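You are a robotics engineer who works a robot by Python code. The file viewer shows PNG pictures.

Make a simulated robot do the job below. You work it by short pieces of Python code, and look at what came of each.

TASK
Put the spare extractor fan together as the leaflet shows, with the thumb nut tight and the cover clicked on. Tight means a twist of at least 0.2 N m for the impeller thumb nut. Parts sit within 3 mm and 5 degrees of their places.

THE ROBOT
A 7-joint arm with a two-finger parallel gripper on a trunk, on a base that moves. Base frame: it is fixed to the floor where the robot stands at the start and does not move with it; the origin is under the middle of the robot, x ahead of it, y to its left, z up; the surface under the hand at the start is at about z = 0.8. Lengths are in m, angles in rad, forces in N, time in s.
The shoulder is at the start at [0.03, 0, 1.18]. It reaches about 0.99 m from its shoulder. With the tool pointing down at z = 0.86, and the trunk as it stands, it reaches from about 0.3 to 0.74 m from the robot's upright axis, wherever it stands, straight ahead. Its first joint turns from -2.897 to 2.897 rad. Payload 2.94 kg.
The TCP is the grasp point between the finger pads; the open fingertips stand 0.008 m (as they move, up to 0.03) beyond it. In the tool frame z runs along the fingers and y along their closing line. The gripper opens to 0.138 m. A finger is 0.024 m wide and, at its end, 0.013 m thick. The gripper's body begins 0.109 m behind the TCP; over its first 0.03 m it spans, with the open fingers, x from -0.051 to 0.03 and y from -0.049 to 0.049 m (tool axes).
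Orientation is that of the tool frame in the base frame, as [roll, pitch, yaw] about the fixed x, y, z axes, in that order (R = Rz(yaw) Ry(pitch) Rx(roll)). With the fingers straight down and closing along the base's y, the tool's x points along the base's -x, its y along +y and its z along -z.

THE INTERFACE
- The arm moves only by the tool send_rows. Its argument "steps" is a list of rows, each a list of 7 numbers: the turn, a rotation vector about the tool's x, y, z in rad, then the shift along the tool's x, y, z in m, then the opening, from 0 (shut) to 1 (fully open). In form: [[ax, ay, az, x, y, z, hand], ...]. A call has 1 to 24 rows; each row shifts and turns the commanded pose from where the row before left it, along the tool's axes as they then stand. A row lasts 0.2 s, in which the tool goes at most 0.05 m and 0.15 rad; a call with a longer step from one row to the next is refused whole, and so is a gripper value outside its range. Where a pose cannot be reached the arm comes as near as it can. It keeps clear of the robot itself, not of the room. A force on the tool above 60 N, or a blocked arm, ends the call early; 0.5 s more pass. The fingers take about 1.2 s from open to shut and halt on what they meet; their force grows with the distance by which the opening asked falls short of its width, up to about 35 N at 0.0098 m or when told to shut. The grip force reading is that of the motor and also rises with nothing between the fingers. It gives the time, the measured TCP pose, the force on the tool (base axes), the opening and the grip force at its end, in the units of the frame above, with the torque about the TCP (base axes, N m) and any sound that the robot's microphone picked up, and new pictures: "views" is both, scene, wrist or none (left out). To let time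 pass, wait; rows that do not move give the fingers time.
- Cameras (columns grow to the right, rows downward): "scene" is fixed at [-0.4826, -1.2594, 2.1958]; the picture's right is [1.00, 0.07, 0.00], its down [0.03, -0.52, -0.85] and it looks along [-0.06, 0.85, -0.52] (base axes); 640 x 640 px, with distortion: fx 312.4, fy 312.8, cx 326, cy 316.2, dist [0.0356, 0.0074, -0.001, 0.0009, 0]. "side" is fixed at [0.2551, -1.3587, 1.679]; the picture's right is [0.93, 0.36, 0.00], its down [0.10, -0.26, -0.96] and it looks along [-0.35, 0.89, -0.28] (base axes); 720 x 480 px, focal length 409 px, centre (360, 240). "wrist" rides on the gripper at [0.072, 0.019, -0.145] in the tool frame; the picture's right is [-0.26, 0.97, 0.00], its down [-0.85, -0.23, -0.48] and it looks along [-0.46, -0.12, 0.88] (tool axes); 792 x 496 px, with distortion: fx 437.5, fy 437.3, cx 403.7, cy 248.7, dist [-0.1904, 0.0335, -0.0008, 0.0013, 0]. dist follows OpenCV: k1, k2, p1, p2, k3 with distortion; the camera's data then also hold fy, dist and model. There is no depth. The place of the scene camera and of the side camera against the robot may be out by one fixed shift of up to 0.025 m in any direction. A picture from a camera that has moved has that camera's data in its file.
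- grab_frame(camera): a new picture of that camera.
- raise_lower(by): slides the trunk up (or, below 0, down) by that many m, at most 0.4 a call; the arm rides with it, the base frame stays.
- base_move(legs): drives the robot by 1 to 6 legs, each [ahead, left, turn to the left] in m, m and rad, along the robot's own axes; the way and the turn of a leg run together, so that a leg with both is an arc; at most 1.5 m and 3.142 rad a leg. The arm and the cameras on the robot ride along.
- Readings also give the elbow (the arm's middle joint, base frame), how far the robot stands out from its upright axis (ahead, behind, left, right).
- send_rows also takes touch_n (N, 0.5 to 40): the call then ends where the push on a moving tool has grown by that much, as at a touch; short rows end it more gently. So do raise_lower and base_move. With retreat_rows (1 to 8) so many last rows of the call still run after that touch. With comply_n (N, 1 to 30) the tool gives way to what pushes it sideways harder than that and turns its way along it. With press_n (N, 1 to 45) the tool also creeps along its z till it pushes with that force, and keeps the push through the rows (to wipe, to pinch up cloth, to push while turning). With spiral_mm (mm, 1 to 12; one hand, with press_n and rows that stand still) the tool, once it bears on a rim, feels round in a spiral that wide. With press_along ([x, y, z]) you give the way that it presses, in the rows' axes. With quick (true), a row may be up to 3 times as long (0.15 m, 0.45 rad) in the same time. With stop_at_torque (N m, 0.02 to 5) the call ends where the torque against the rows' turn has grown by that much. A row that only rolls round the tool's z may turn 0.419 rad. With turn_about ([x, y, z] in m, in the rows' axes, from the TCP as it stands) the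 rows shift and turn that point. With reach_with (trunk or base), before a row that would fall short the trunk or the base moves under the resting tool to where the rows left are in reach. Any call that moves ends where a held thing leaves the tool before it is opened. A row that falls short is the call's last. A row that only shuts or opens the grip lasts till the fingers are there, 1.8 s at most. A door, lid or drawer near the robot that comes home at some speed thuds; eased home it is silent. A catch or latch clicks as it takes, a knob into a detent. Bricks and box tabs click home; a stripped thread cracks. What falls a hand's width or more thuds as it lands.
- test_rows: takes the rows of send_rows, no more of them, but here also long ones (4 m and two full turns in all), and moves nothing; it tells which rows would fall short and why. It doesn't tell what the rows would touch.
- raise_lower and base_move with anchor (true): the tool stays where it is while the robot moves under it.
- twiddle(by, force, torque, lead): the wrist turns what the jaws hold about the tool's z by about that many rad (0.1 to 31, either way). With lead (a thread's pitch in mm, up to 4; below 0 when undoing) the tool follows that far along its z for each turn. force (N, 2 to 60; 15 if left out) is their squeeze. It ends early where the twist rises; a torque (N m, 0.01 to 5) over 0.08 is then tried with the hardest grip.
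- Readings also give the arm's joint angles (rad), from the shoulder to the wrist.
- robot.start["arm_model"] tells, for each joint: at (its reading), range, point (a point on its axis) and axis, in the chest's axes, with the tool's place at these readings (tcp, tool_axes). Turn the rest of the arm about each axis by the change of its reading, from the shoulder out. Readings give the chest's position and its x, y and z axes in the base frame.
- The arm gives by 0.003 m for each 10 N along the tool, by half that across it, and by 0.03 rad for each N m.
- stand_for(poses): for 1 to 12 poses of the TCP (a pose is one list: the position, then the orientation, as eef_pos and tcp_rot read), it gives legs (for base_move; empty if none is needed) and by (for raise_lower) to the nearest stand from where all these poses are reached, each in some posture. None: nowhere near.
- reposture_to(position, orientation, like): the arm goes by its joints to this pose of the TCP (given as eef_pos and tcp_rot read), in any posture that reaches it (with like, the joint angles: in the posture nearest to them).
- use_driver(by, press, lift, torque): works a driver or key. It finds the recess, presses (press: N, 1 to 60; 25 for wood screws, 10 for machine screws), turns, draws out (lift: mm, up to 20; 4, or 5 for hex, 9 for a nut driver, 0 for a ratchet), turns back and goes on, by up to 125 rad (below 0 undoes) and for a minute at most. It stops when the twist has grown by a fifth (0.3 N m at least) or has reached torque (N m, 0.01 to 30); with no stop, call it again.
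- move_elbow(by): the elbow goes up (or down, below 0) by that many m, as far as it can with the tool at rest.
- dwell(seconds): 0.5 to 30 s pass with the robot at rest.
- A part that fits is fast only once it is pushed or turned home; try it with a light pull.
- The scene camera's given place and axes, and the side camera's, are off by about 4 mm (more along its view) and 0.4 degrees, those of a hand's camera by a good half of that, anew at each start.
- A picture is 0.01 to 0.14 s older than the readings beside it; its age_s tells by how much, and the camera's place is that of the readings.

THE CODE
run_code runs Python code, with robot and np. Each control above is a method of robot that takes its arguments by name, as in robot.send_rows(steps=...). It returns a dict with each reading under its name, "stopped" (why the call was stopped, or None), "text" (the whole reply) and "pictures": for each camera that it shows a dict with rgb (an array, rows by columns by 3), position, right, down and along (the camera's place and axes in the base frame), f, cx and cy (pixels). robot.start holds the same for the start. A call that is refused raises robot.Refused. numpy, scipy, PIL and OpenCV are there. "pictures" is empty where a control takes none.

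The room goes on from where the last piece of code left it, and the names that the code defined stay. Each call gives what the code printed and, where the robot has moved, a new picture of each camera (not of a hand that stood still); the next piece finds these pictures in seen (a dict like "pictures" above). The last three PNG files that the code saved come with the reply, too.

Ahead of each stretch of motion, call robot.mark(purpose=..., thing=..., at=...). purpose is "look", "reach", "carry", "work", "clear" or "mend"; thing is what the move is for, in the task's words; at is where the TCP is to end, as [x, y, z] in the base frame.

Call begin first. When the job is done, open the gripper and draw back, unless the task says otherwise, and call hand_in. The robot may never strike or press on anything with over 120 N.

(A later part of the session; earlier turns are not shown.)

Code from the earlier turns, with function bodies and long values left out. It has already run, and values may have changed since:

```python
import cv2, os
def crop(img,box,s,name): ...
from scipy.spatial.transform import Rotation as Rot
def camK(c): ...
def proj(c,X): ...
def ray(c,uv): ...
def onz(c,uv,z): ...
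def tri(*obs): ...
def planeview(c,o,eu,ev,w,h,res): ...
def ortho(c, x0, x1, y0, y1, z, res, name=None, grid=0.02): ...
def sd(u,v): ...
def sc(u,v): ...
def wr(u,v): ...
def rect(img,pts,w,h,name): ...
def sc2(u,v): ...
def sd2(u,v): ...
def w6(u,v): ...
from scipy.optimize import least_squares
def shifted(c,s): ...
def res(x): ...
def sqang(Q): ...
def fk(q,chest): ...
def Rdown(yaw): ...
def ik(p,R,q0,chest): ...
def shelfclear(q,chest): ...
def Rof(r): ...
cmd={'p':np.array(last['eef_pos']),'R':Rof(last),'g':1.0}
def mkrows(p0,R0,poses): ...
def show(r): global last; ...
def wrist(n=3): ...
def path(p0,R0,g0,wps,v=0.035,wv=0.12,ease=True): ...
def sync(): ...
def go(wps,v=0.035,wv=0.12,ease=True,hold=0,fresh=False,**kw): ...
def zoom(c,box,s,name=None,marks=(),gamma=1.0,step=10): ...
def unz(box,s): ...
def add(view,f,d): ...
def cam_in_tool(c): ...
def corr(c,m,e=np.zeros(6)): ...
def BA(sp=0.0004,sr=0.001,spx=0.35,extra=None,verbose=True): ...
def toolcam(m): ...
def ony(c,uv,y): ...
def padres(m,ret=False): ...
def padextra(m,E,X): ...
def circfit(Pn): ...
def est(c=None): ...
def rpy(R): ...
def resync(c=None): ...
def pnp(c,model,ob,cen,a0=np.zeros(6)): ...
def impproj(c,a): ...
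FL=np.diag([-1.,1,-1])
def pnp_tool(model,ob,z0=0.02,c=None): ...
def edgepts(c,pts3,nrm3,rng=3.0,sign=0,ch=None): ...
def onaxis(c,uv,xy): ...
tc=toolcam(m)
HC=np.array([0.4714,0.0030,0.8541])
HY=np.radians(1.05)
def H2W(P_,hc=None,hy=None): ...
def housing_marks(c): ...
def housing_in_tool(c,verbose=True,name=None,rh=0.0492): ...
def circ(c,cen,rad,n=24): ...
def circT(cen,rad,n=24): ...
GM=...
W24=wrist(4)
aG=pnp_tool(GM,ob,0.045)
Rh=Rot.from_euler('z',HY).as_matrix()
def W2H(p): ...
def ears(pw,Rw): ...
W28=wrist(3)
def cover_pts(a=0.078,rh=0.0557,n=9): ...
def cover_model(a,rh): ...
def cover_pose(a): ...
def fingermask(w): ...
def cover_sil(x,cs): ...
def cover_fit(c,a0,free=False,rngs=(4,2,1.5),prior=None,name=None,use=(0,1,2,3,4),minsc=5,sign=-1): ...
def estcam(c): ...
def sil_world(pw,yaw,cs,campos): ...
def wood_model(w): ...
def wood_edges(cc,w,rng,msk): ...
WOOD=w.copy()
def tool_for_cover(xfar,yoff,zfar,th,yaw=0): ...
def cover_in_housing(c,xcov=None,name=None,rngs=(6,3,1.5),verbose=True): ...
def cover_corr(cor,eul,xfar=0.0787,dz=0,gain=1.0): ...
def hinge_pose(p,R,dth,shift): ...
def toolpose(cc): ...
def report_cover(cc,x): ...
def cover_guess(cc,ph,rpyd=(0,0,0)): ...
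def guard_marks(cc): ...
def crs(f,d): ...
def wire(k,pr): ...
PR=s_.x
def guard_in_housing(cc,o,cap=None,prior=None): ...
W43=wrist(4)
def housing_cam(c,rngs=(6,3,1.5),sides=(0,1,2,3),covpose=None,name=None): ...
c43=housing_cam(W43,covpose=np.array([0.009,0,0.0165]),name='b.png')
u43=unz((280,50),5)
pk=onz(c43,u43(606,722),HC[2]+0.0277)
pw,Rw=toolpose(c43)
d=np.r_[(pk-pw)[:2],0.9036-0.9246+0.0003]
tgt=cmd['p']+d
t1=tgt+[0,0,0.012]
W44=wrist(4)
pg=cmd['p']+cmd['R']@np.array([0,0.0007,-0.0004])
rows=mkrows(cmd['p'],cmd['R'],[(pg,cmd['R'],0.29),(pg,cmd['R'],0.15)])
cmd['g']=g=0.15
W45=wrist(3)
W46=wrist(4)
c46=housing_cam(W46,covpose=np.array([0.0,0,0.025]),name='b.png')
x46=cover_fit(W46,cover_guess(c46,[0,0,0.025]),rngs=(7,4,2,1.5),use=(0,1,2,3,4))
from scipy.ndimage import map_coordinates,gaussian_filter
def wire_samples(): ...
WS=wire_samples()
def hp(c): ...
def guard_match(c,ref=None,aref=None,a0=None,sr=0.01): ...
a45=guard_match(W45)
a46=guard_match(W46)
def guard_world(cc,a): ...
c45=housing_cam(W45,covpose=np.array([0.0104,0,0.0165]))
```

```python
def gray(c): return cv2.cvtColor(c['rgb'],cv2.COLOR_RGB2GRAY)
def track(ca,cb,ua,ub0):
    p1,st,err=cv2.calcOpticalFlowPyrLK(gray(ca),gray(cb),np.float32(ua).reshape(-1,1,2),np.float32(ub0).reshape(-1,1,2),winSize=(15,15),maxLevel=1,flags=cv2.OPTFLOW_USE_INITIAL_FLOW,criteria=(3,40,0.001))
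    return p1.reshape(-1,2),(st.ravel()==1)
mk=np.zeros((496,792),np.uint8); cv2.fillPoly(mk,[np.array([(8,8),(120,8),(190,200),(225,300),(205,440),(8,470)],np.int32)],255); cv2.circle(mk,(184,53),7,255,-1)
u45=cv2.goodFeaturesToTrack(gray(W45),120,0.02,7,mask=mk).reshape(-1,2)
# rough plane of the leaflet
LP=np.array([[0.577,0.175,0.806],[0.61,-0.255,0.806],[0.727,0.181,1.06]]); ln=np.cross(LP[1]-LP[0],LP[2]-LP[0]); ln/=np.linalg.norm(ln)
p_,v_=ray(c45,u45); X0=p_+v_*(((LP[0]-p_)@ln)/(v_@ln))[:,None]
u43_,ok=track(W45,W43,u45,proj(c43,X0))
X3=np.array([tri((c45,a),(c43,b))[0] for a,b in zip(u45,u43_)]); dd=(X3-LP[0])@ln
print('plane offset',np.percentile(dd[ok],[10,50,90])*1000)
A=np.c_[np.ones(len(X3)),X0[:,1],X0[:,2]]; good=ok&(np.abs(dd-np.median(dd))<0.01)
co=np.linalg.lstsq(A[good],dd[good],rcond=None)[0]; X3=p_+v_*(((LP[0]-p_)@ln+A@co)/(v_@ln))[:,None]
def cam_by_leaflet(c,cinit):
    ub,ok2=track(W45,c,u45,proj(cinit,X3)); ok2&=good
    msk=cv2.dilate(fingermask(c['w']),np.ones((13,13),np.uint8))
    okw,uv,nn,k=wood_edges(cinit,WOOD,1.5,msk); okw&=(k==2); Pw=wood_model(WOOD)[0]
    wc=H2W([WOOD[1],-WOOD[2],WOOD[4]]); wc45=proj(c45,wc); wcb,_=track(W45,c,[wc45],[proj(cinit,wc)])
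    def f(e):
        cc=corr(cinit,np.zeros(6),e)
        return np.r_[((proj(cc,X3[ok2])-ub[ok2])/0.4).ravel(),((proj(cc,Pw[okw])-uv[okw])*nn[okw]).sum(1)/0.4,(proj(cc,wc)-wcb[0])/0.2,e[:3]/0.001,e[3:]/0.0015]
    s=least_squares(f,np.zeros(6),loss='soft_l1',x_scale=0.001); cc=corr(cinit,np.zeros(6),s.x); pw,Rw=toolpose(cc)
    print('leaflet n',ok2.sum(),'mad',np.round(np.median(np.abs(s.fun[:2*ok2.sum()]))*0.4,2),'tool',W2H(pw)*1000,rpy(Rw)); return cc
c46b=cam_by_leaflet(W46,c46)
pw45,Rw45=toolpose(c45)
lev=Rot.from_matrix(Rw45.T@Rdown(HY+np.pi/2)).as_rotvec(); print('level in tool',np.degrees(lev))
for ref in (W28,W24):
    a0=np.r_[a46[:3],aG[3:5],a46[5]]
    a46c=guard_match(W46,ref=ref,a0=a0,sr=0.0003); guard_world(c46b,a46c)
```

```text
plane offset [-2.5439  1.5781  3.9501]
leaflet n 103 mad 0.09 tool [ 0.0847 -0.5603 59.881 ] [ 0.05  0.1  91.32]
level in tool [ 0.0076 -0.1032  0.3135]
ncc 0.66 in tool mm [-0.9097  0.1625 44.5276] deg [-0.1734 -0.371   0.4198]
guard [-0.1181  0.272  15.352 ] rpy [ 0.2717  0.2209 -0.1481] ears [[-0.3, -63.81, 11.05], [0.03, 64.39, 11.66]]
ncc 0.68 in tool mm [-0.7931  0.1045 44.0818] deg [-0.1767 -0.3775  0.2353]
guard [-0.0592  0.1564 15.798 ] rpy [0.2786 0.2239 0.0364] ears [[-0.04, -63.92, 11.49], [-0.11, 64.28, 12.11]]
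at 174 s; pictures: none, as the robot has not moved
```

```python
t0=cmd['p']+np.array([0.0001,-0.0002,-0.001]); t2=t0+[0,0,-0.0135]
r=go([(t0,cmd['R'],g),(t2,cmd['R'],g)],v=0.0012,ease=False,views='none',touch_n=3)
W47=wrist(4); print(est(W47)[0])
c47=housing_cam(W47,covpose=np.array([-0.0015,0,0.016])); c47=cam_by_leaflet(W47,c47)
a47=guard_match(W47,a0=a46c,sr=0.0003); guard_world(c47,a47)
x47=cover_fit(W47,cover_guess(c47,[-0.0015,0,0.016]),rngs=(7,4,2,1.5),use=(0,1,2,3,4)); report_cover(c47,x47)
zoom(robot.grab_frame(camera='side')['pictures']['side'],(525,345,615,420),12,'b.png');
```

```text
t 177.0 p [0.4715, 0.0035, 0.9041] rpy [ 0.03  0.23 91.31] F [0.6, 1.0, 1.2] M [-0.02, 0.03, 0.0] w 0.0335 gf 34.6 stop stopped in row 12: the force on the tool changed by as much as was asked; the commanded pose now lies on the row's line, as far along as the tool got
   q [0.131, 0.363, 0.168, 1.943, -0.084, 0.845, -1.511] chest [-0.0003, 0.0005, 1.0585] shelf 0.142
   extra {"joints allow a turn about the tool's z of": [5.411, -2.269], 'stopped in row 12': "the force on the tool changed by as much as was asked; the commanded pose now lies on the row's line, as far along as the tool got"}
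[0.471  0.0033 0.9044]
wood [35 26 17  0] mad 0.12 e [-0.6029 -0.6722  0.203   1.8347 -0.5471  1.6478] tool [0.4715 0.0023 0.9028] [ 0.06  0.16 91.4 ]
leaflet n 102 mad 0.06 tool [ 0.4926 -0.7246 49.0264] [ 0.08  0.09 91.33]
ncc 0.66 in tool mm [-0.9268  0.1557 44.6173] deg [-0.1731 -0.3718  0.404 ]
guard [0.2702 0.1311 4.408 ] rpy [ 0.2807  0.2542 -0.1261] ears [[0.11, -63.95, 0.09], [0.39, 64.25, 0.72]]
cover n 139 {0: (61, 0.1), 1: (13, 0.1), 2: (19, 0.09), 3: (18, 0.1), 4: (28, 0.0)} mad 0.1 p mm [-0.9379  0.7383 34.4377] rot deg [0.1015 0.0754 0.3247] size [78.3  55.63  1.9 ]
cover top centre [-0.2983  0.1555 14.5884] rpy [-0.1655 -0.0219 -0.0469]
{'FL': [78.1, 78.3, -3.6], 'FR': [77.9, -78.3, -3.2], 'NL': [-78.5, 78.5, -3.7], 'NR': [-78.7, -78.1, -3.2]}
at 177 s; pictures: scene, wrist, side, b.png
```

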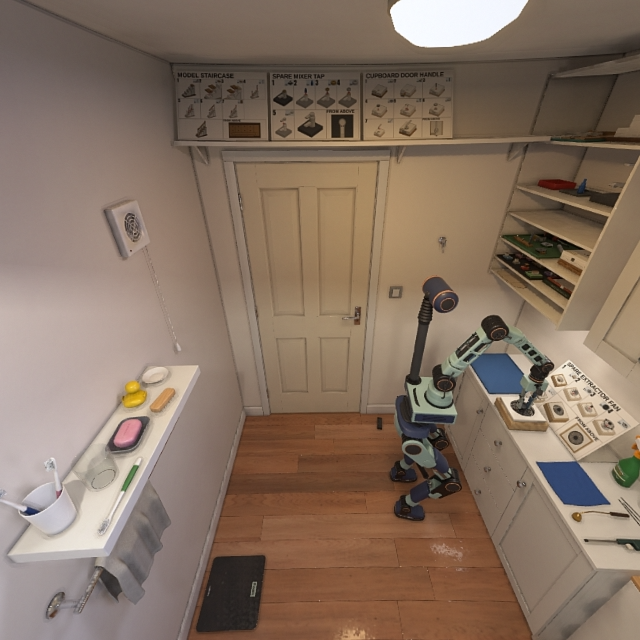

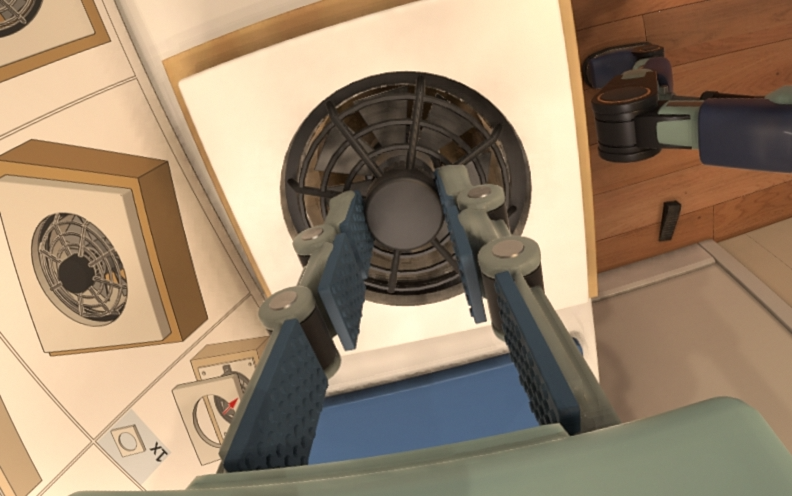

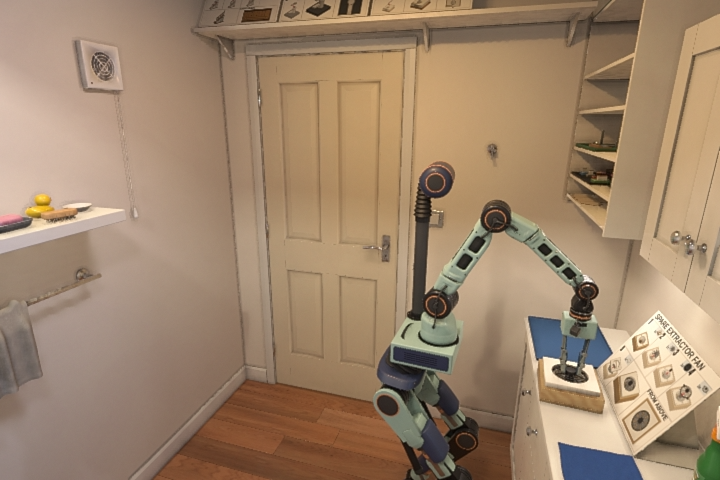

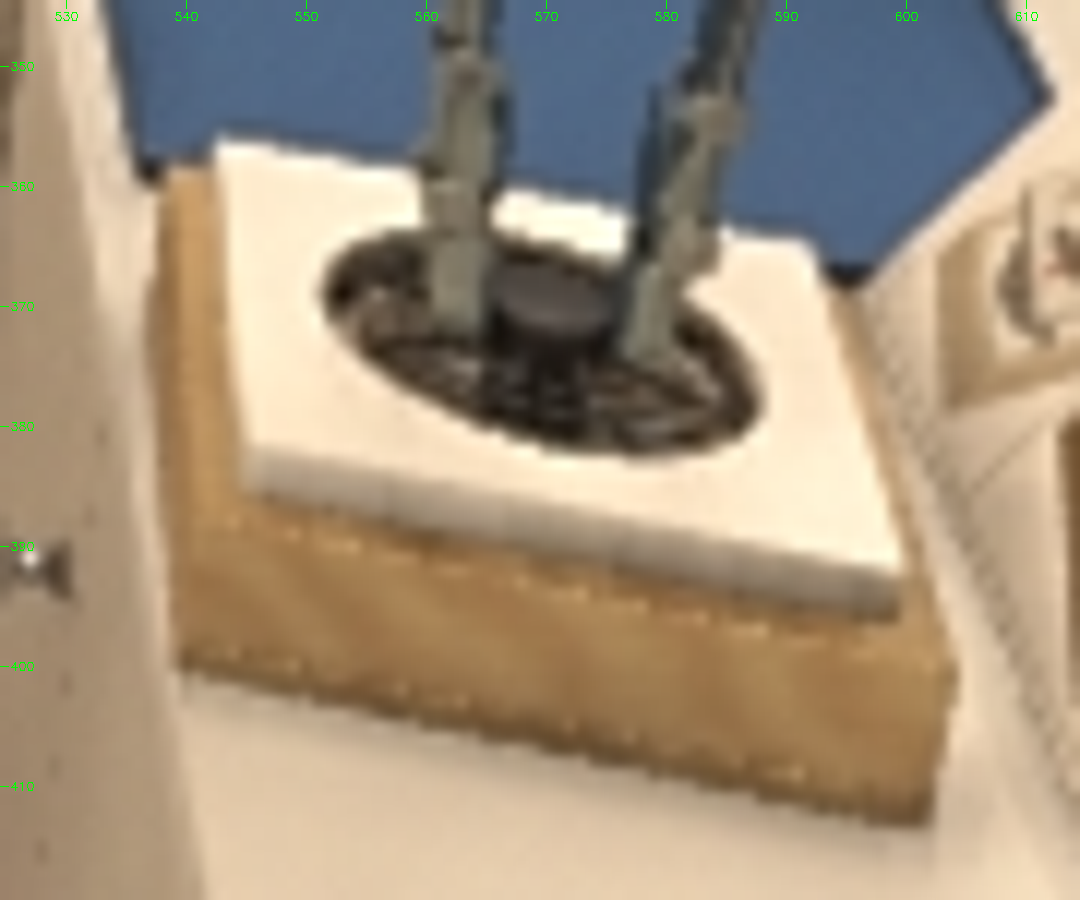

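```python
r=show(robot.send_rows(steps=[[0,0,0,0,0,0,g]]*3,press_n=10))
robot.mark(purpose='clear',thing='guard',at=[0.4714,0.003,0.92])
r=show(robot.send_rows(steps=[[0,0,0,0,0,-0.003,0.26],[0,0,0,0,0,-0.001,0.32],[0,0,0,0,0,0,0.32],[0,0,0,0,0,0,0.32]])); cmd['g']=0.32
W48=wrist(3); resync(W48)
F=np.array(r.get('mean force',r['wrist_force'])); print('free?',F)
if np.linalg.norm(F)<1.3:
    p0=cmd['p'].copy(); pp=H2W([-0.064,0,0]); RP=Rdown(HY+np.pi/2)
    robot.mark(purpose='reach',thing='cover',at=[float(pp[0]),float(pp[1]),0.900])
    r=go([([p0[0],p0[1],0.921],RP,0.32),([p0[0]-0.02,p0[1],0.926],RP,0.22),([pp[0]+0.004,pp[1]+0.0005,0.920],RP,0.0),([pp[0],pp[1]+0.0007,0.908],RP,0.0)],v=0.014,hold=1,views='none')
    W49=wrist(4); print(est(W49)[0],rpy(est(W49)[1]))
    c49=housing_cam(W49,covpose=np.array([0,0,0.0146]),sides=(0,2))
    x49=cover_fit(W49,cover_guess(c49,[0,0,0.0146]),rngs=(5,3,1.5),use=(0,1,2,3,4),name='a.png'); report_cover(c49,x49)
```

```text
t 177.8 p [0.4717, 0.0035, 0.9038] rpy [ 0.38  0.17 91.36] F [-0.6, -0.1, 10.9] M [0.0, 0.12, -0.04] w 0.0335 gf 34.4 stop None
   q [0.131, 0.37, 0.168, 1.936, -0.086, 0.85, -1.511] chest [-0.0004, -0.0005, 1.0606] shelf 0.141
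   extra {'mean force': [0.3, -0.07, 6.87], "joints allow a turn about the tool's z of": [5.411, -2.269]}
t 178.7 p [0.47, 0.0039, 0.9041] rpy [-0.21  0.23 91.25] F [-0.2, -0.6, 0.1] M [0.01, 0.0, 0.0] w 0.0446 gf 0.0 stop None
   q [0.133, 0.36, 0.168, 1.95, -0.084, 0.834, -1.511] chest [0.0011, -0.001, 1.0608] shelf 0.142
   extra {'mean force': [0.05, -0.04, 0.27], "joints allow a turn about the tool's z of": [5.411, -2.269]}
est [0.4707 0.004  0.9047] [-0.2   0.19 91.28]
free? [ 0.05 -0.04  0.27]
t 180.7 p [0.4081, 0.0008, 0.9057] rpy [ 0.21 -0.11 91.36] F [0.2, -1.2, 0.2] M [0.01, -0.01, 0.01] w 0.0 gf 28.3 stop None
   q [0.161, 0.215, 0.18, 2.152, -0.052, 0.782, -1.543] chest [0.0011, -0.001, 1.0608] shelf 0.176
   extra {"joints allow a turn about the tool's z of": [5.585, -1.571]}
   err mm [ 0.7 -1.7 -2.3]
[0.4077 0.001  0.9065] [ 0.25 -0.16 91.35]
wood [16  0 32  0] mad 0.08 e [ 0.0274  0.1637  0.1082  0.1594 -0.2496  0.3897] tool [0.4077 0.0005 0.9053] [ 0.25 -0.17 91.37]
cover n 137 {0: (59, 0.1), 1: (8, 0.04), 2: (29, 0.0), 3: (29, 0.1), 4: (12, 0.08)} mad 0.1 p mm [ -0.9791 -63.2834  36.3151] rot deg [0.2714 0.3738 0.3139] size [78.3  55.63  1.9 ]
cover top centre [-0.6079  0.1494 14.5941] rpy [-0.2089 -0.0264  0.0089]
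{'FL': [77.7, 78.4, -3.7], 'FR': [77.7, -78.2, -3.1], 'NL': [-78.9, 78.4, -3.7], 'NR': [-78.9, -78.2, -3.2]}
at 181 s; pictures: scene, wrist, side, a.png
```

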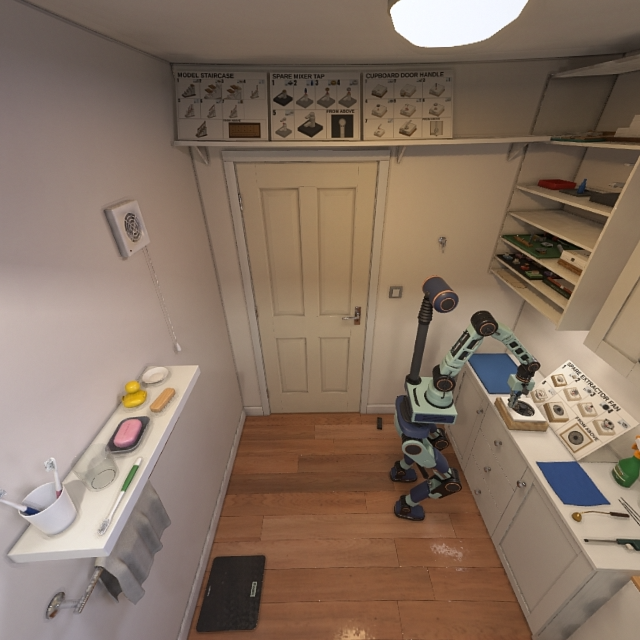

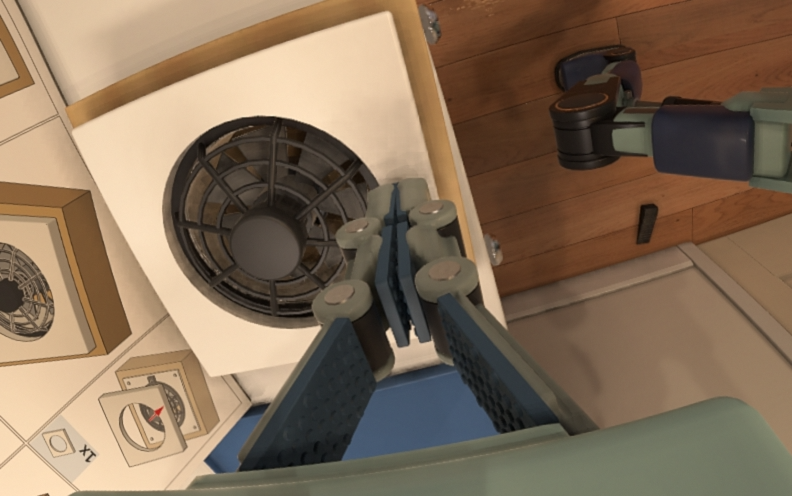

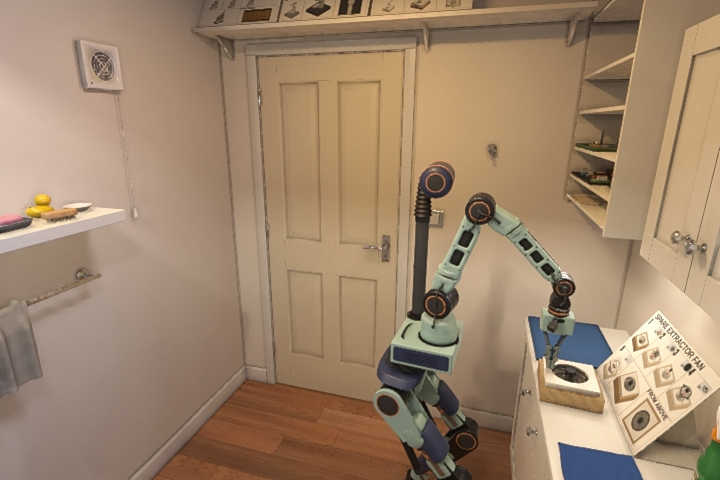

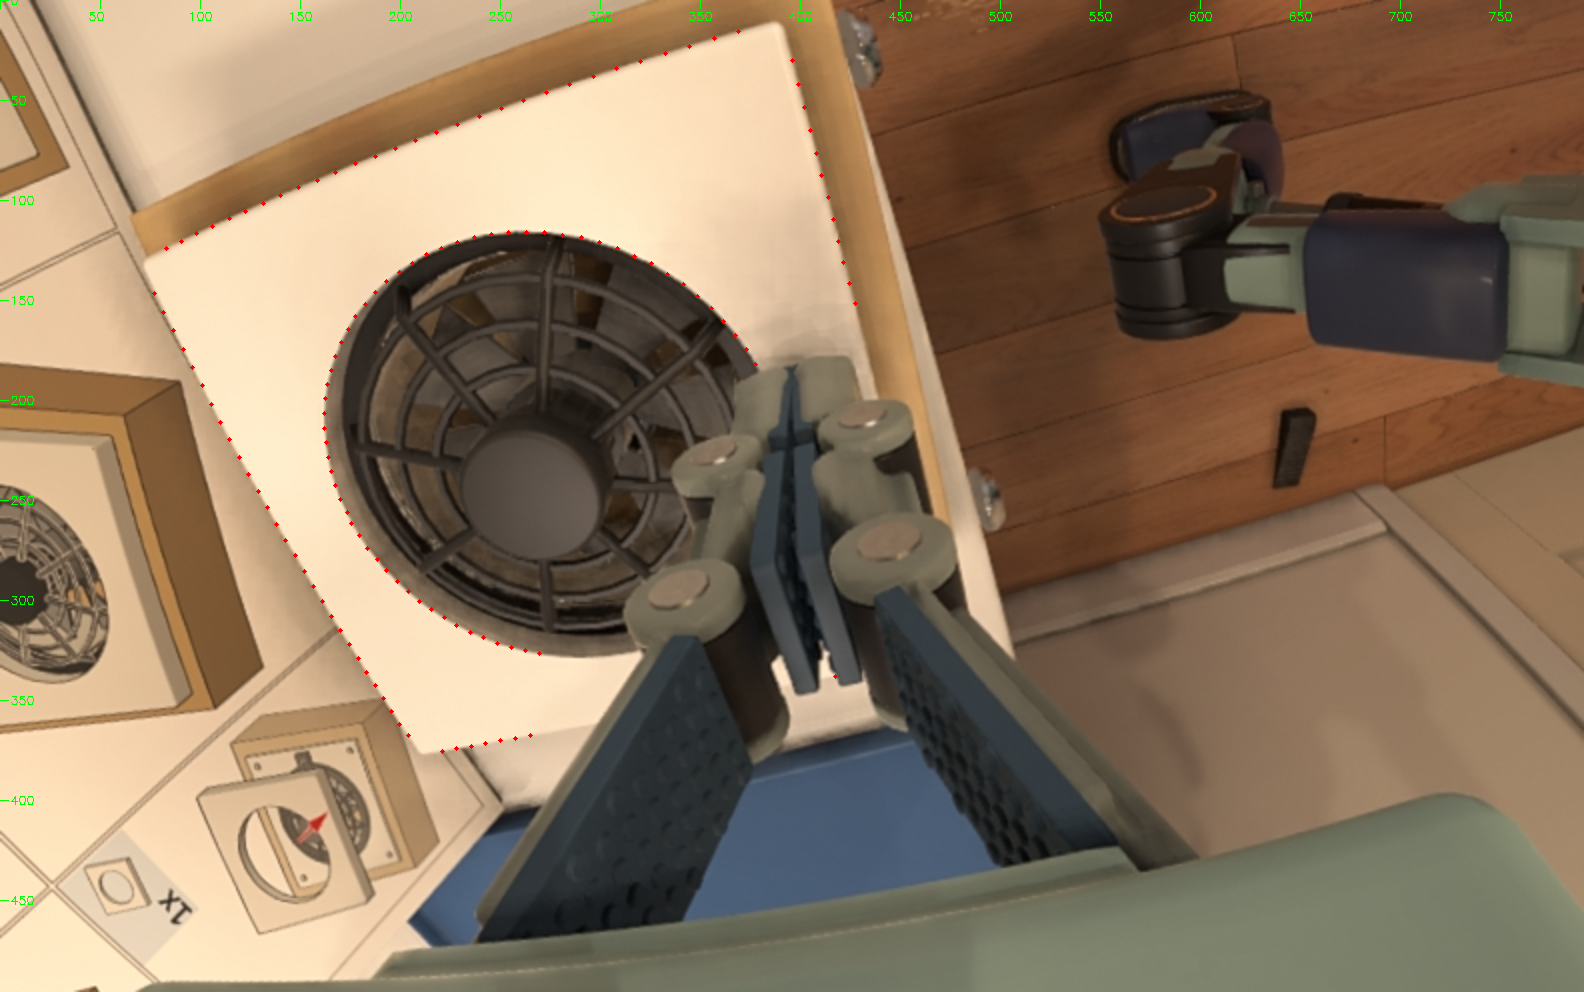

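```python
import inspect
print(cmd)
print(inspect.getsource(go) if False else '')
robot.mark(purpose='work',thing='cover',at=[0.407,0.002,0.899])
r=go([(cmd['p']-np.array([0,0,0.010]),cmd['R'],0.0)],v=0.002,ease=False,touch_n=3)
show(r)
print(r['text'])
```

```text
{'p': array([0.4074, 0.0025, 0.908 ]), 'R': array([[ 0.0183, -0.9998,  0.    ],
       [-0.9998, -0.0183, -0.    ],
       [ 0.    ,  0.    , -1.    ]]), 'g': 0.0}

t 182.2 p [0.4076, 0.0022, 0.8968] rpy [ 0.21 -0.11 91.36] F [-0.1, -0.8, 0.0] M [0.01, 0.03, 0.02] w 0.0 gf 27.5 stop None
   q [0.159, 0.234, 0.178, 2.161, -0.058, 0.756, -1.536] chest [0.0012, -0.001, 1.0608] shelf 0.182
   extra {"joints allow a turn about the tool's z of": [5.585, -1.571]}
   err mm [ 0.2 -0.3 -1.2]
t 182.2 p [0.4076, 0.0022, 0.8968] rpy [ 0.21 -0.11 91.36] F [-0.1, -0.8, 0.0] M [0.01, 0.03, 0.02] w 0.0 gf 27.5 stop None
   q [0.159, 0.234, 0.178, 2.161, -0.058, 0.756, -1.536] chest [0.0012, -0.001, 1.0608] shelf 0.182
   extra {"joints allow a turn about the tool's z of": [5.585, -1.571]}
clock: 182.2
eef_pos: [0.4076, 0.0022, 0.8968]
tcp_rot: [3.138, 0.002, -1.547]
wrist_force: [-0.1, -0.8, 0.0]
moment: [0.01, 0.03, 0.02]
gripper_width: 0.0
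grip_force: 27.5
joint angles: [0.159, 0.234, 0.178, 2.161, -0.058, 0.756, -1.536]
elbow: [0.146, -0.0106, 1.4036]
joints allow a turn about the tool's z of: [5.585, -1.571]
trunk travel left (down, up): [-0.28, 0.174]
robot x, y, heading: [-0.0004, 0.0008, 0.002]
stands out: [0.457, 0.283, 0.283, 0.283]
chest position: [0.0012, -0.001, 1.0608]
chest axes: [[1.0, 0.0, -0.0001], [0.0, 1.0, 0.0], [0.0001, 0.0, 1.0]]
at 182 s; pictures: scene, wrist, side
```

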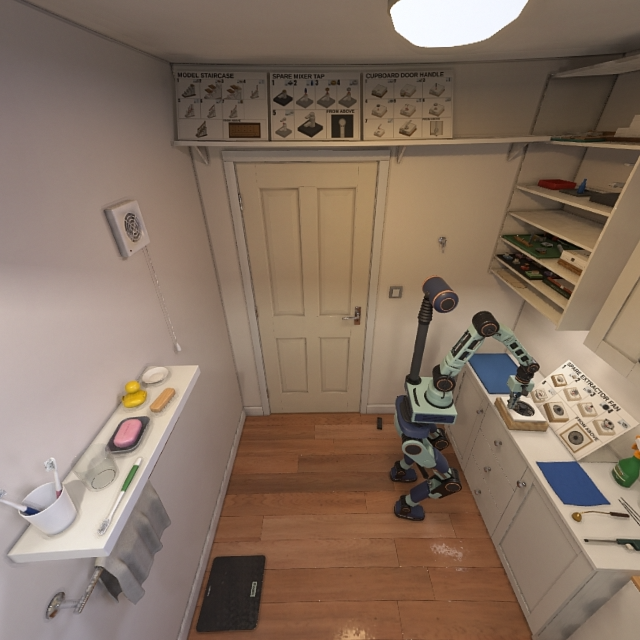

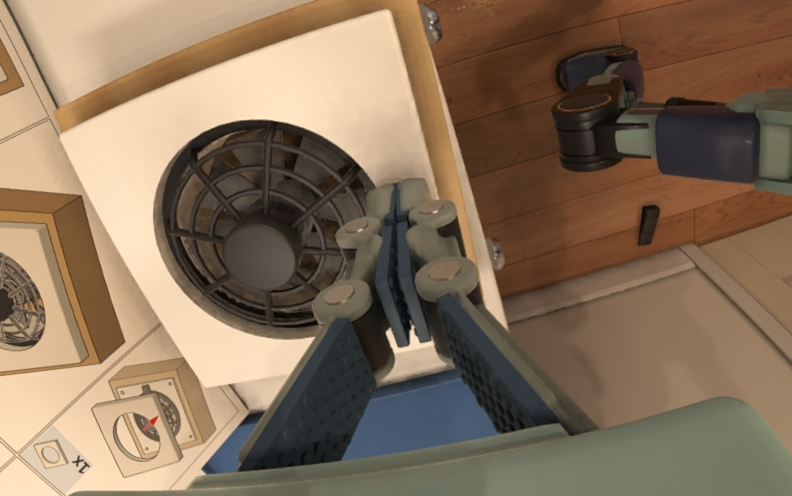

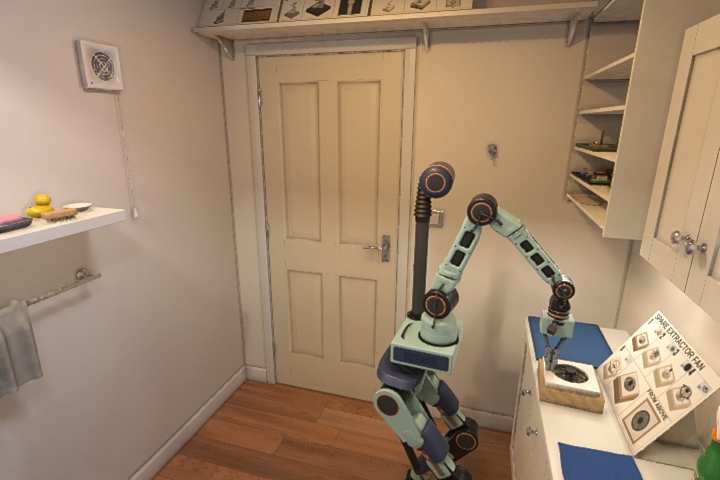

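```python
from PIL import Image
W50=wrist(4)
try:
    c50=housing_cam(W50,covpose=np.array([0,0,0.0146]),sides=(0,2))
    print(type(c50))
except Exception as e:
    print('err',e)
a=robot.start['pictures']['scene']['rgb']; b=seen['scene']['rgb']
im=np.hstack([a[330:560,330:640],b[330:560,330:640]])
Image.fromarray(im).resize((im.shape[1]*2,im.shape[0]*2),Image.LANCZOS).save('cmp.png')
import inspect
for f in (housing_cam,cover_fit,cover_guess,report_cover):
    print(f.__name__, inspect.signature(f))
```

```text
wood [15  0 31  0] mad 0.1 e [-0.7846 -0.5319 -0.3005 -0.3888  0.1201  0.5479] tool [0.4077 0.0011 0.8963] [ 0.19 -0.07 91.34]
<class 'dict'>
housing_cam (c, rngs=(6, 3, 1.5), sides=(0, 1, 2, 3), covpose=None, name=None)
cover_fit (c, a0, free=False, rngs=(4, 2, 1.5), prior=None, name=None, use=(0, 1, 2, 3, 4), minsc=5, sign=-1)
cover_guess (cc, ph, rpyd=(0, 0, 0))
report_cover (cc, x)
at 182 s; pictures: cmp.png
```

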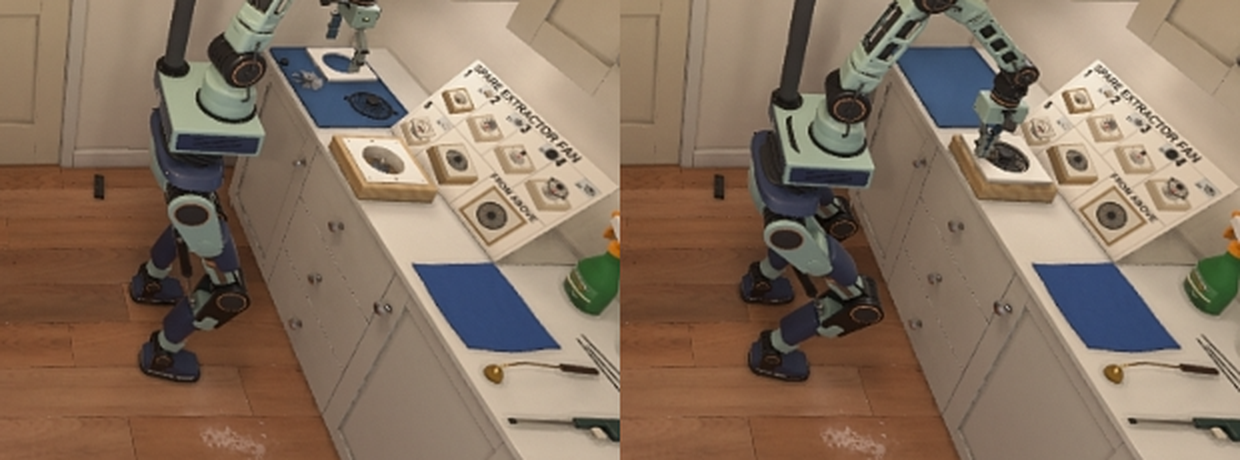

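```python
x50=cover_fit(c50,cover_guess(c50,[0,0,0.0146]),rngs=(4,2,1.5),name='cf.png')
print(report_cover(c50,x50))
```

```text
cover n 140 {0: (60, 0.1), 1: (11, 0.07), 2: (29, 0.0), 3: (29, 0.09), 4: (11, 0.09)} mad 0.1 p mm [ -0.6487 -63.0932  27.113 ] rot deg [0.2831 0.3499 0.318 ] size [78.3  55.63  1.9 ]
cover top centre [-0.7511  0.2343 14.8715] rpy [-0.2828 -0.0911 -0.0231]
{'FL': [77.6, 78.4, -3.4], 'FR': [77.5, -78.2, -2.6], 'NL': [-79.0, 78.5, -3.6], 'NR': [-79.1, -78.1, -2.9]}
(array([0.4706, 0.0032, 0.869 ]), array([[ 0.9998, -0.0179, -0.0017],
       [ 0.0179,  0.9998,  0.0049],
       [ 0.0016, -0.0049,  1.    ]]))
at 182 s; pictures: cf.png
```

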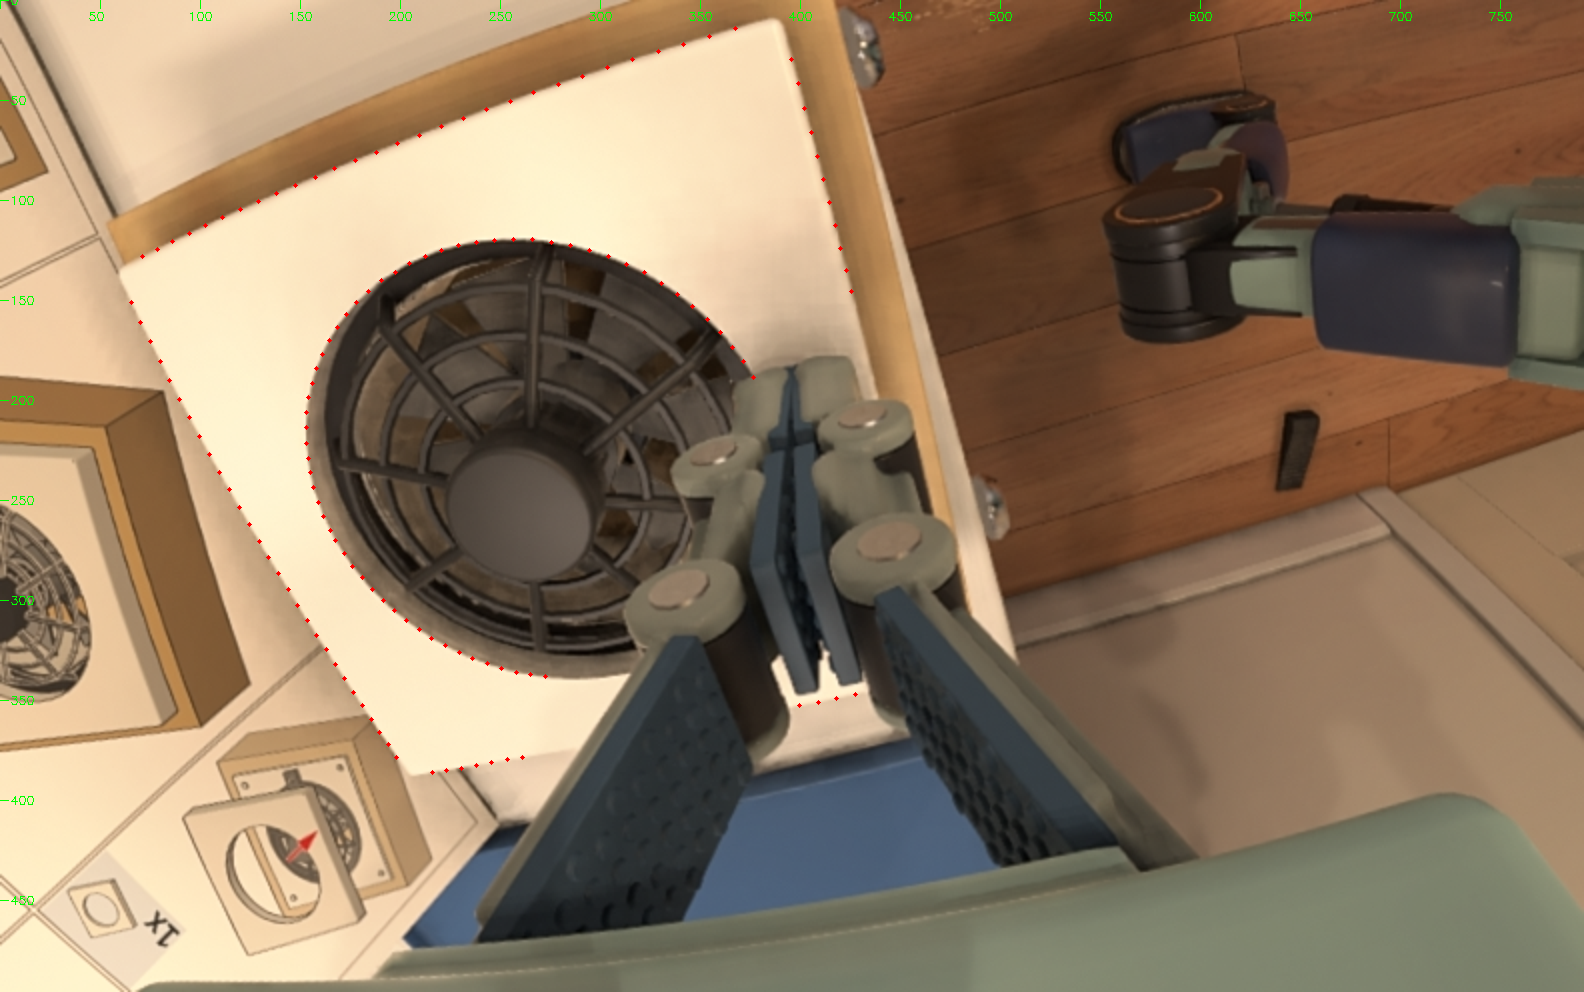

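```python
robot.mark(purpose='work',thing='cover',at=[0.407,0.002,0.893])
r=robot.send_rows(steps=[[0,0,0,0,0,0,0]]*6,press_n=12)
show(r)
print(r['text'])
```

```text
t 183.6 p [0.4083, 0.0011, 0.8961] rpy [-0.09 -0.17 91.25] F [-0.2, 0.6, 11.9] M [-0.03, 0.04, 0.01] w 0.0 gf 28.9 stop None
   q [0.159, 0.236, 0.178, 2.162, -0.059, 0.749, -1.536] chest [-0.0011, 0.0005, 1.0596] shelf 0.184
   extra {'mean force': [-0.16, -0.17, 11.05], "joints allow a turn about the tool's z of": [5.585, -1.571], 'heard': 'snap'}
clock: 183.6
eef_pos: [0.4083, 0.0011, 0.8961]
tcp_rot: [-3.14, 0.003, -1.549]
wrist_force: [-0.2, 0.6, 11.9]
mean force: [-0.16, -0.17, 11.05]
moment: [-0.03, 0.04, 0.01]
gripper_width: 0.0
grip_force: 28.9
joint angles: [0.159, 0.236, 0.178, 2.162, -0.059, 0.749, -1.536]
elbow: [0.146, -0.0106, 1.4036]
joints allow a turn about the tool's z of: [5.585, -1.571]
trunk travel left (down, up): [-0.28, 0.174]
robot x, y, heading: [-0.0004, 0.0008, 0.002]
stands out: [0.456, 0.283, 0.283, 0.283]
chest position: [-0.0011, 0.0005, 1.0596]
chest axes: [[1.0, 0.0, 0.0009], [0.0, 1.0, 0.0], [-0.0009, 0.0, 1.0]]
heard: snap
at 184 s; pictures: scene, wrist, side
```

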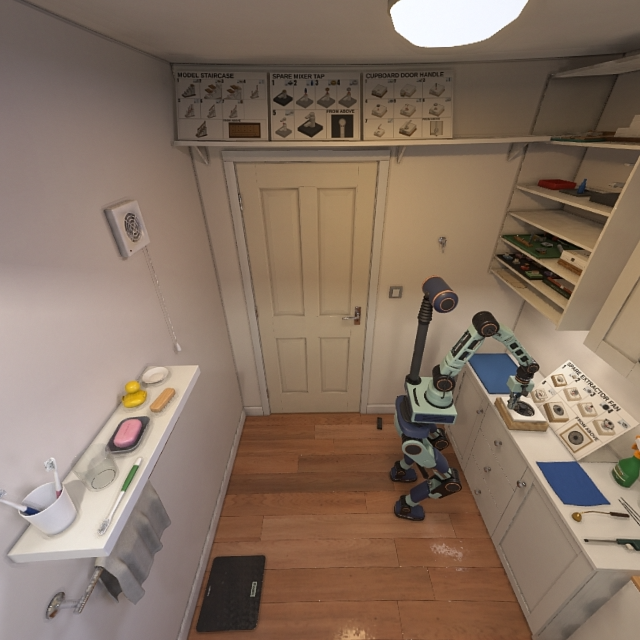

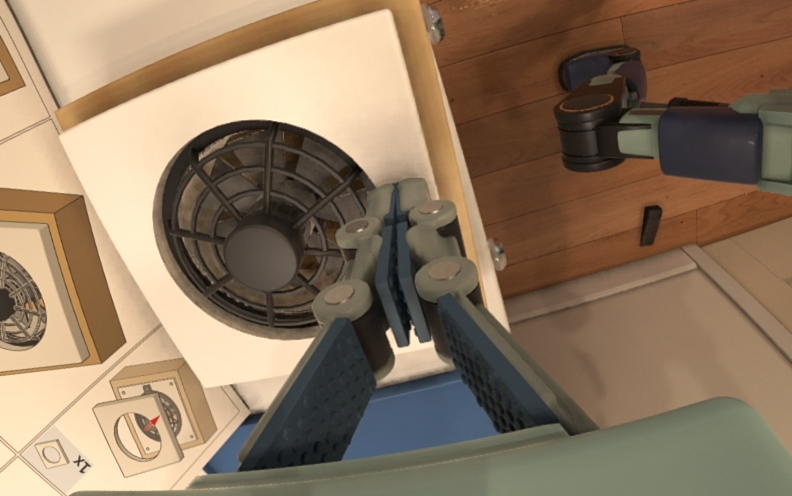

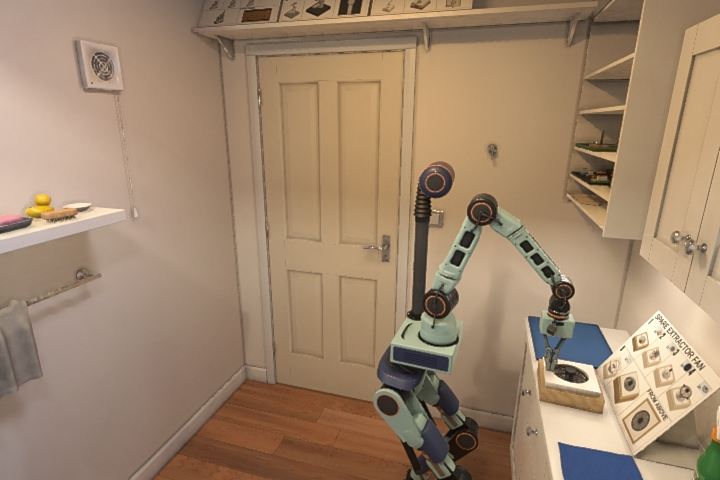

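```python
W51=wrist(4)
c51=housing_cam(W51,covpose=np.array([0,0,0.0146]),sides=(0,2))
x51=cover_fit(c51,cover_guess(c51,[0,0,0.0146]),rngs=(4,2,1.5),name='cf.png')
report_cover(c51,x51)
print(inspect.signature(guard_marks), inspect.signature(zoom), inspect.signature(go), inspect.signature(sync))
print(cmd)
```

```text
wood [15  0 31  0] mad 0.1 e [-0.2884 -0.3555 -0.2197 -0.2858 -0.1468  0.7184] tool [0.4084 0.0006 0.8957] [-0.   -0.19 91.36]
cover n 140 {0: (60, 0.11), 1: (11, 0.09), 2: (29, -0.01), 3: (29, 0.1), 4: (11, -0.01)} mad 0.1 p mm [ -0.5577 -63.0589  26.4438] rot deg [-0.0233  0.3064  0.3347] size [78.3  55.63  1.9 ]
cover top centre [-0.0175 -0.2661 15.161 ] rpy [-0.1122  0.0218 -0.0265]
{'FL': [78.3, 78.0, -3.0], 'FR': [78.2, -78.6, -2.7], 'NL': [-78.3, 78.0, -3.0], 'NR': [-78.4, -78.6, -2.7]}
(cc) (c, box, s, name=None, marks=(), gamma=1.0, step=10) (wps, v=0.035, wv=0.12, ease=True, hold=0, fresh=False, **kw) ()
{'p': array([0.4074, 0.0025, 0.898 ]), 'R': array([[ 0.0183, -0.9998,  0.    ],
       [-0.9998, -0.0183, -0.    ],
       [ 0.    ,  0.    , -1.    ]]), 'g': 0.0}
at 184 s; pictures: cf.png
```

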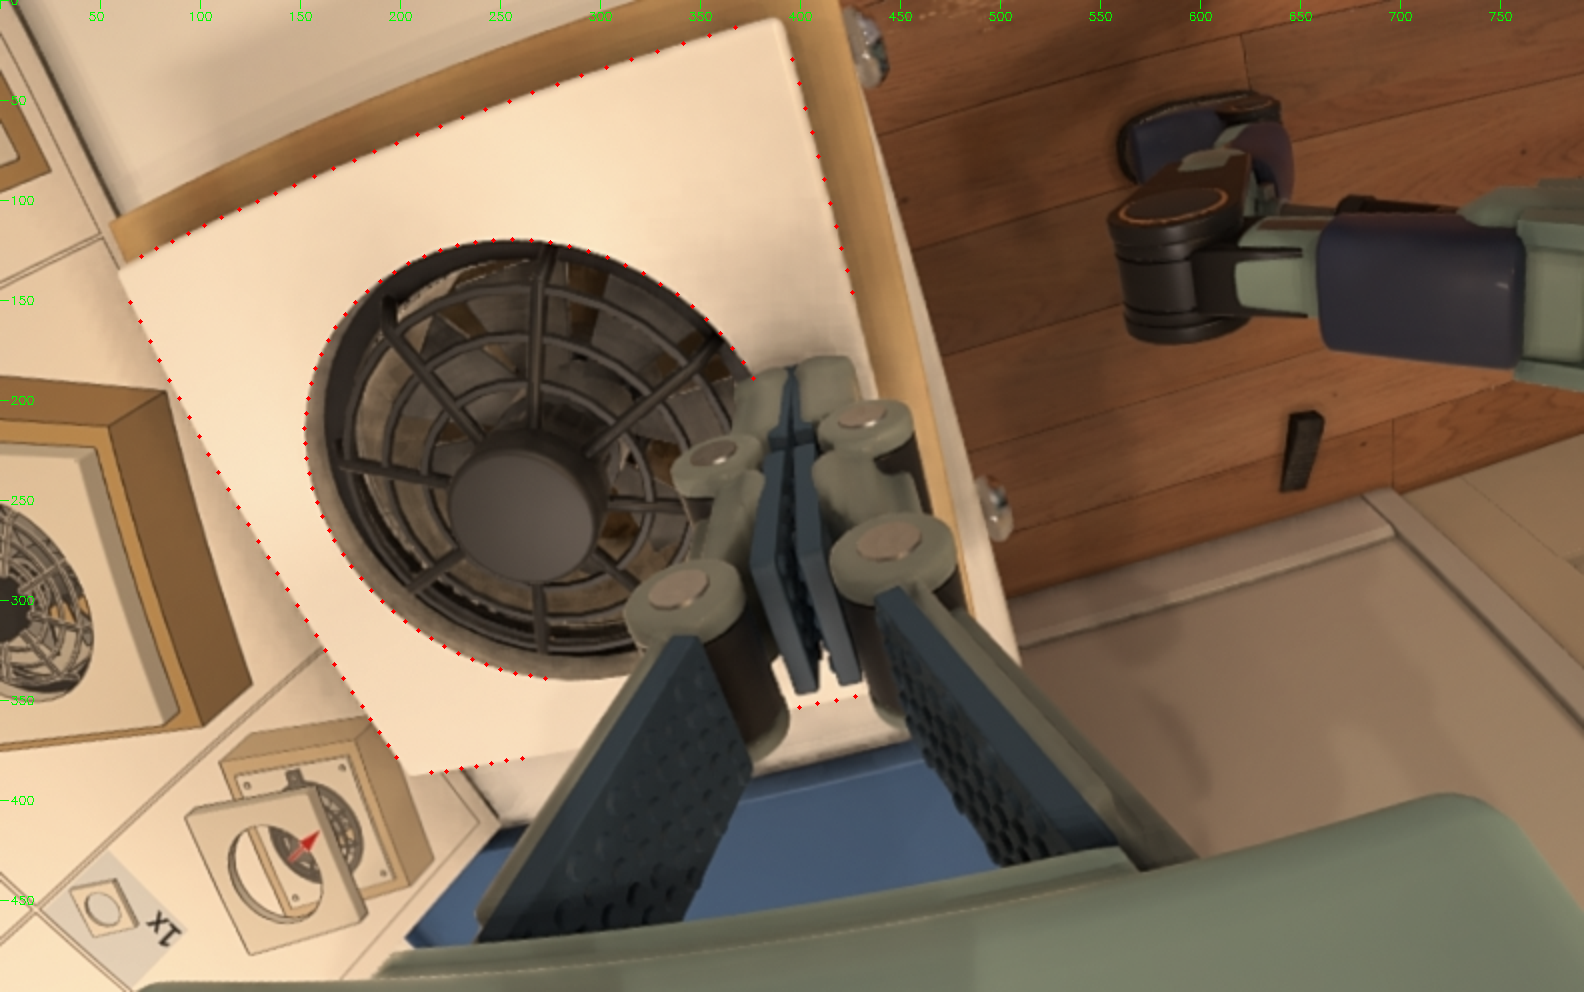

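```python
sync()
cmd['g']=0.0
print(cmd)
robot.mark(purpose='clear',thing='cover',at=[0.375,0.003,1.0])
RP=Rdown(HY+np.pi/2)
r=go([(np.array([0.4075,0.0015,0.935]),RP,0.0),(np.array([0.375,0.003,1.0]),RP,1.0)],v=0.015,hold=3)
show(r)
print(r.get('heard'))
```

```text
{'p': array([0.4083, 0.0011, 0.8961]), 'R': array([[ 0.0218, -0.9998,  0.0015],
       [-0.9998, -0.0218,  0.003 ],
       [-0.003 , -0.0016, -1.    ]]), 'g': 0.0}
t 186.3 p [0.3757, 0.004, 0.9972] rpy [ 0.15  0.   91.02] F [0.6, -0.8, -0.1] M [0.07, 0.0, 0.01] w 0.1382 gf 0.1 stop None
   q [0.173, -0.016, 0.183, 2.129, 0.003, 1.03, -1.581] chest [0.0, -0.0011, 1.0596] shelf 0.152
   extra {'mean force': [-0.19, -0.2, 0.14], "joints allow a turn about the tool's z of": [4.538, -1.396]}
   err mm [ 0.7  1.  -2.8]
t 186.3 p [0.3757, 0.004, 0.9972] rpy [ 0.15  0.   91.02] F [0.6, -0.8, -0.1] M [0.07, 0.0, 0.01] w 0.1382 gf 0.1 stop None
   q [0.173, -0.016, 0.183, 2.129, 0.003, 1.03, -1.581] chest [0.0, -0.0011, 1.0596] shelf 0.152
   extra {'mean force': [-0.19, -0.2, 0.14], "joints allow a turn about the tool's z of": [4.538, -1.396]}
None
at 186 s; pictures: scene, wrist, side
```

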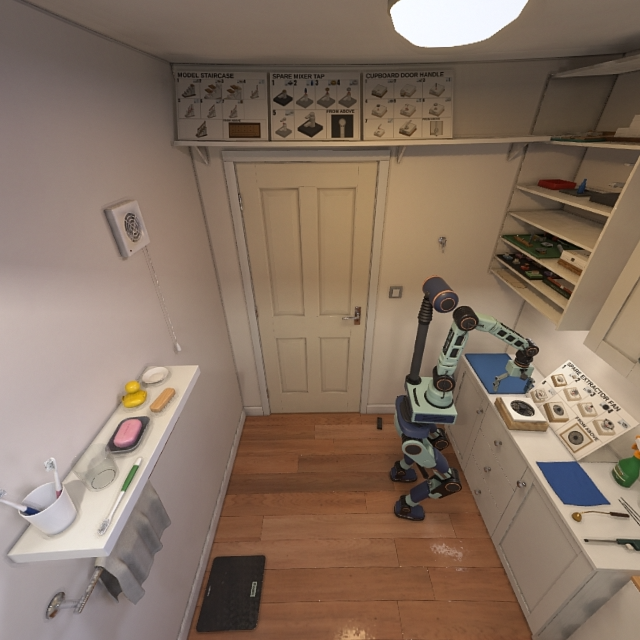

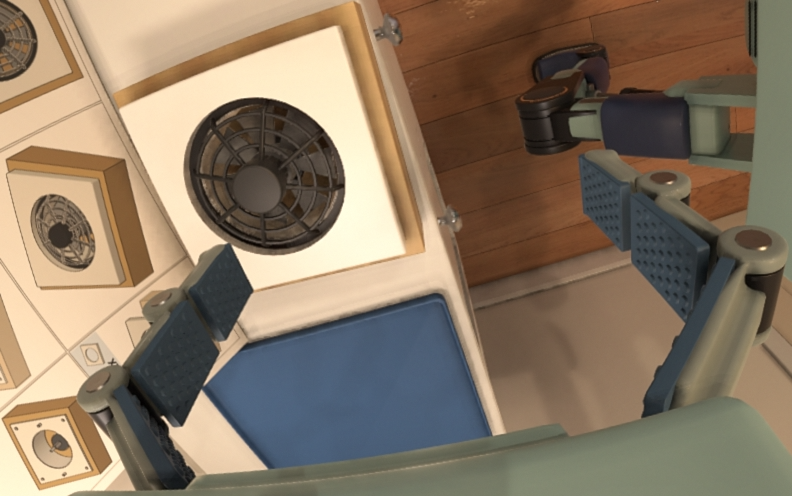

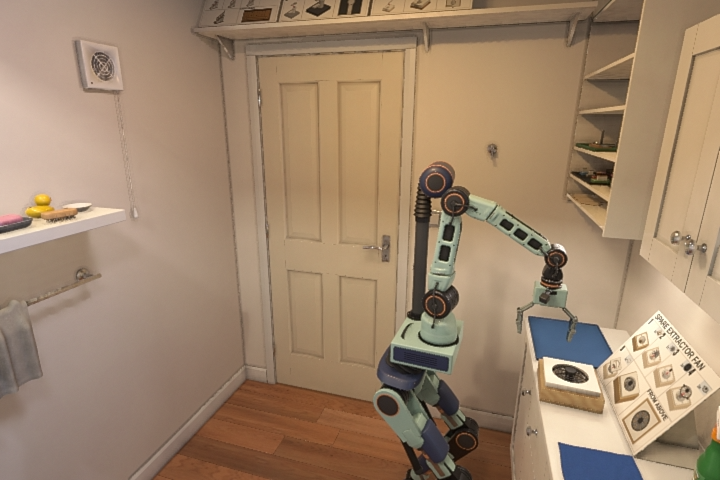

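```python
W52=wrist(5)
c52=housing_cam(W52,covpose=np.array([0,0,0.0146]),sides=(0,2))
x52=cover_fit(c52,cover_guess(c52,[0,0,0.0146]),rngs=(4,2,1.5),name='cf.png')
report_cover(c52,x52)
try:
    m=guard_marks(c52)
    zoom(c52,(160,70,380,280),5,name='g.png',marks=m,gamma=0.6,step=20)
except Exception as e:
    print('err',e)
zoom(c52,(160,70,380,280),5,name='g2.png',gamma=0.6,step=20)
```

```text
wood [ 0  0 40  0] mad 0.09 e [-0.1006 -0.361  -0.2135 -0.4565  0.1515 -0.0207] tool [0.3756 0.0036 0.9956] [ 0.15 -0.05 91.04]
cover n 172 {0: (74, 0.02), 1: (23, -0.0), 2: (29, -0.0), 3: (17, 0.08), 4: (29, 0.04)} mad 0.09 p mm [  2.5757 -96.3237 126.004 ] rot deg [0.1829 0.1545 0.0041] size [78.3  55.63  1.9 ]
cover top centre [ 0.1956 -0.1577 15.26  ] rpy [-0.1063 -0.0377 -0.012 ]
{'FL': [78.5, 78.1, -2.8], 'FR': [78.5, -78.5, -2.5], 'NL': [-78.1, 78.1, -2.9], 'NR': [-78.1, -78.5, -2.6]}
at 186 s; pictures: cf.png, g.png, g2.png
```

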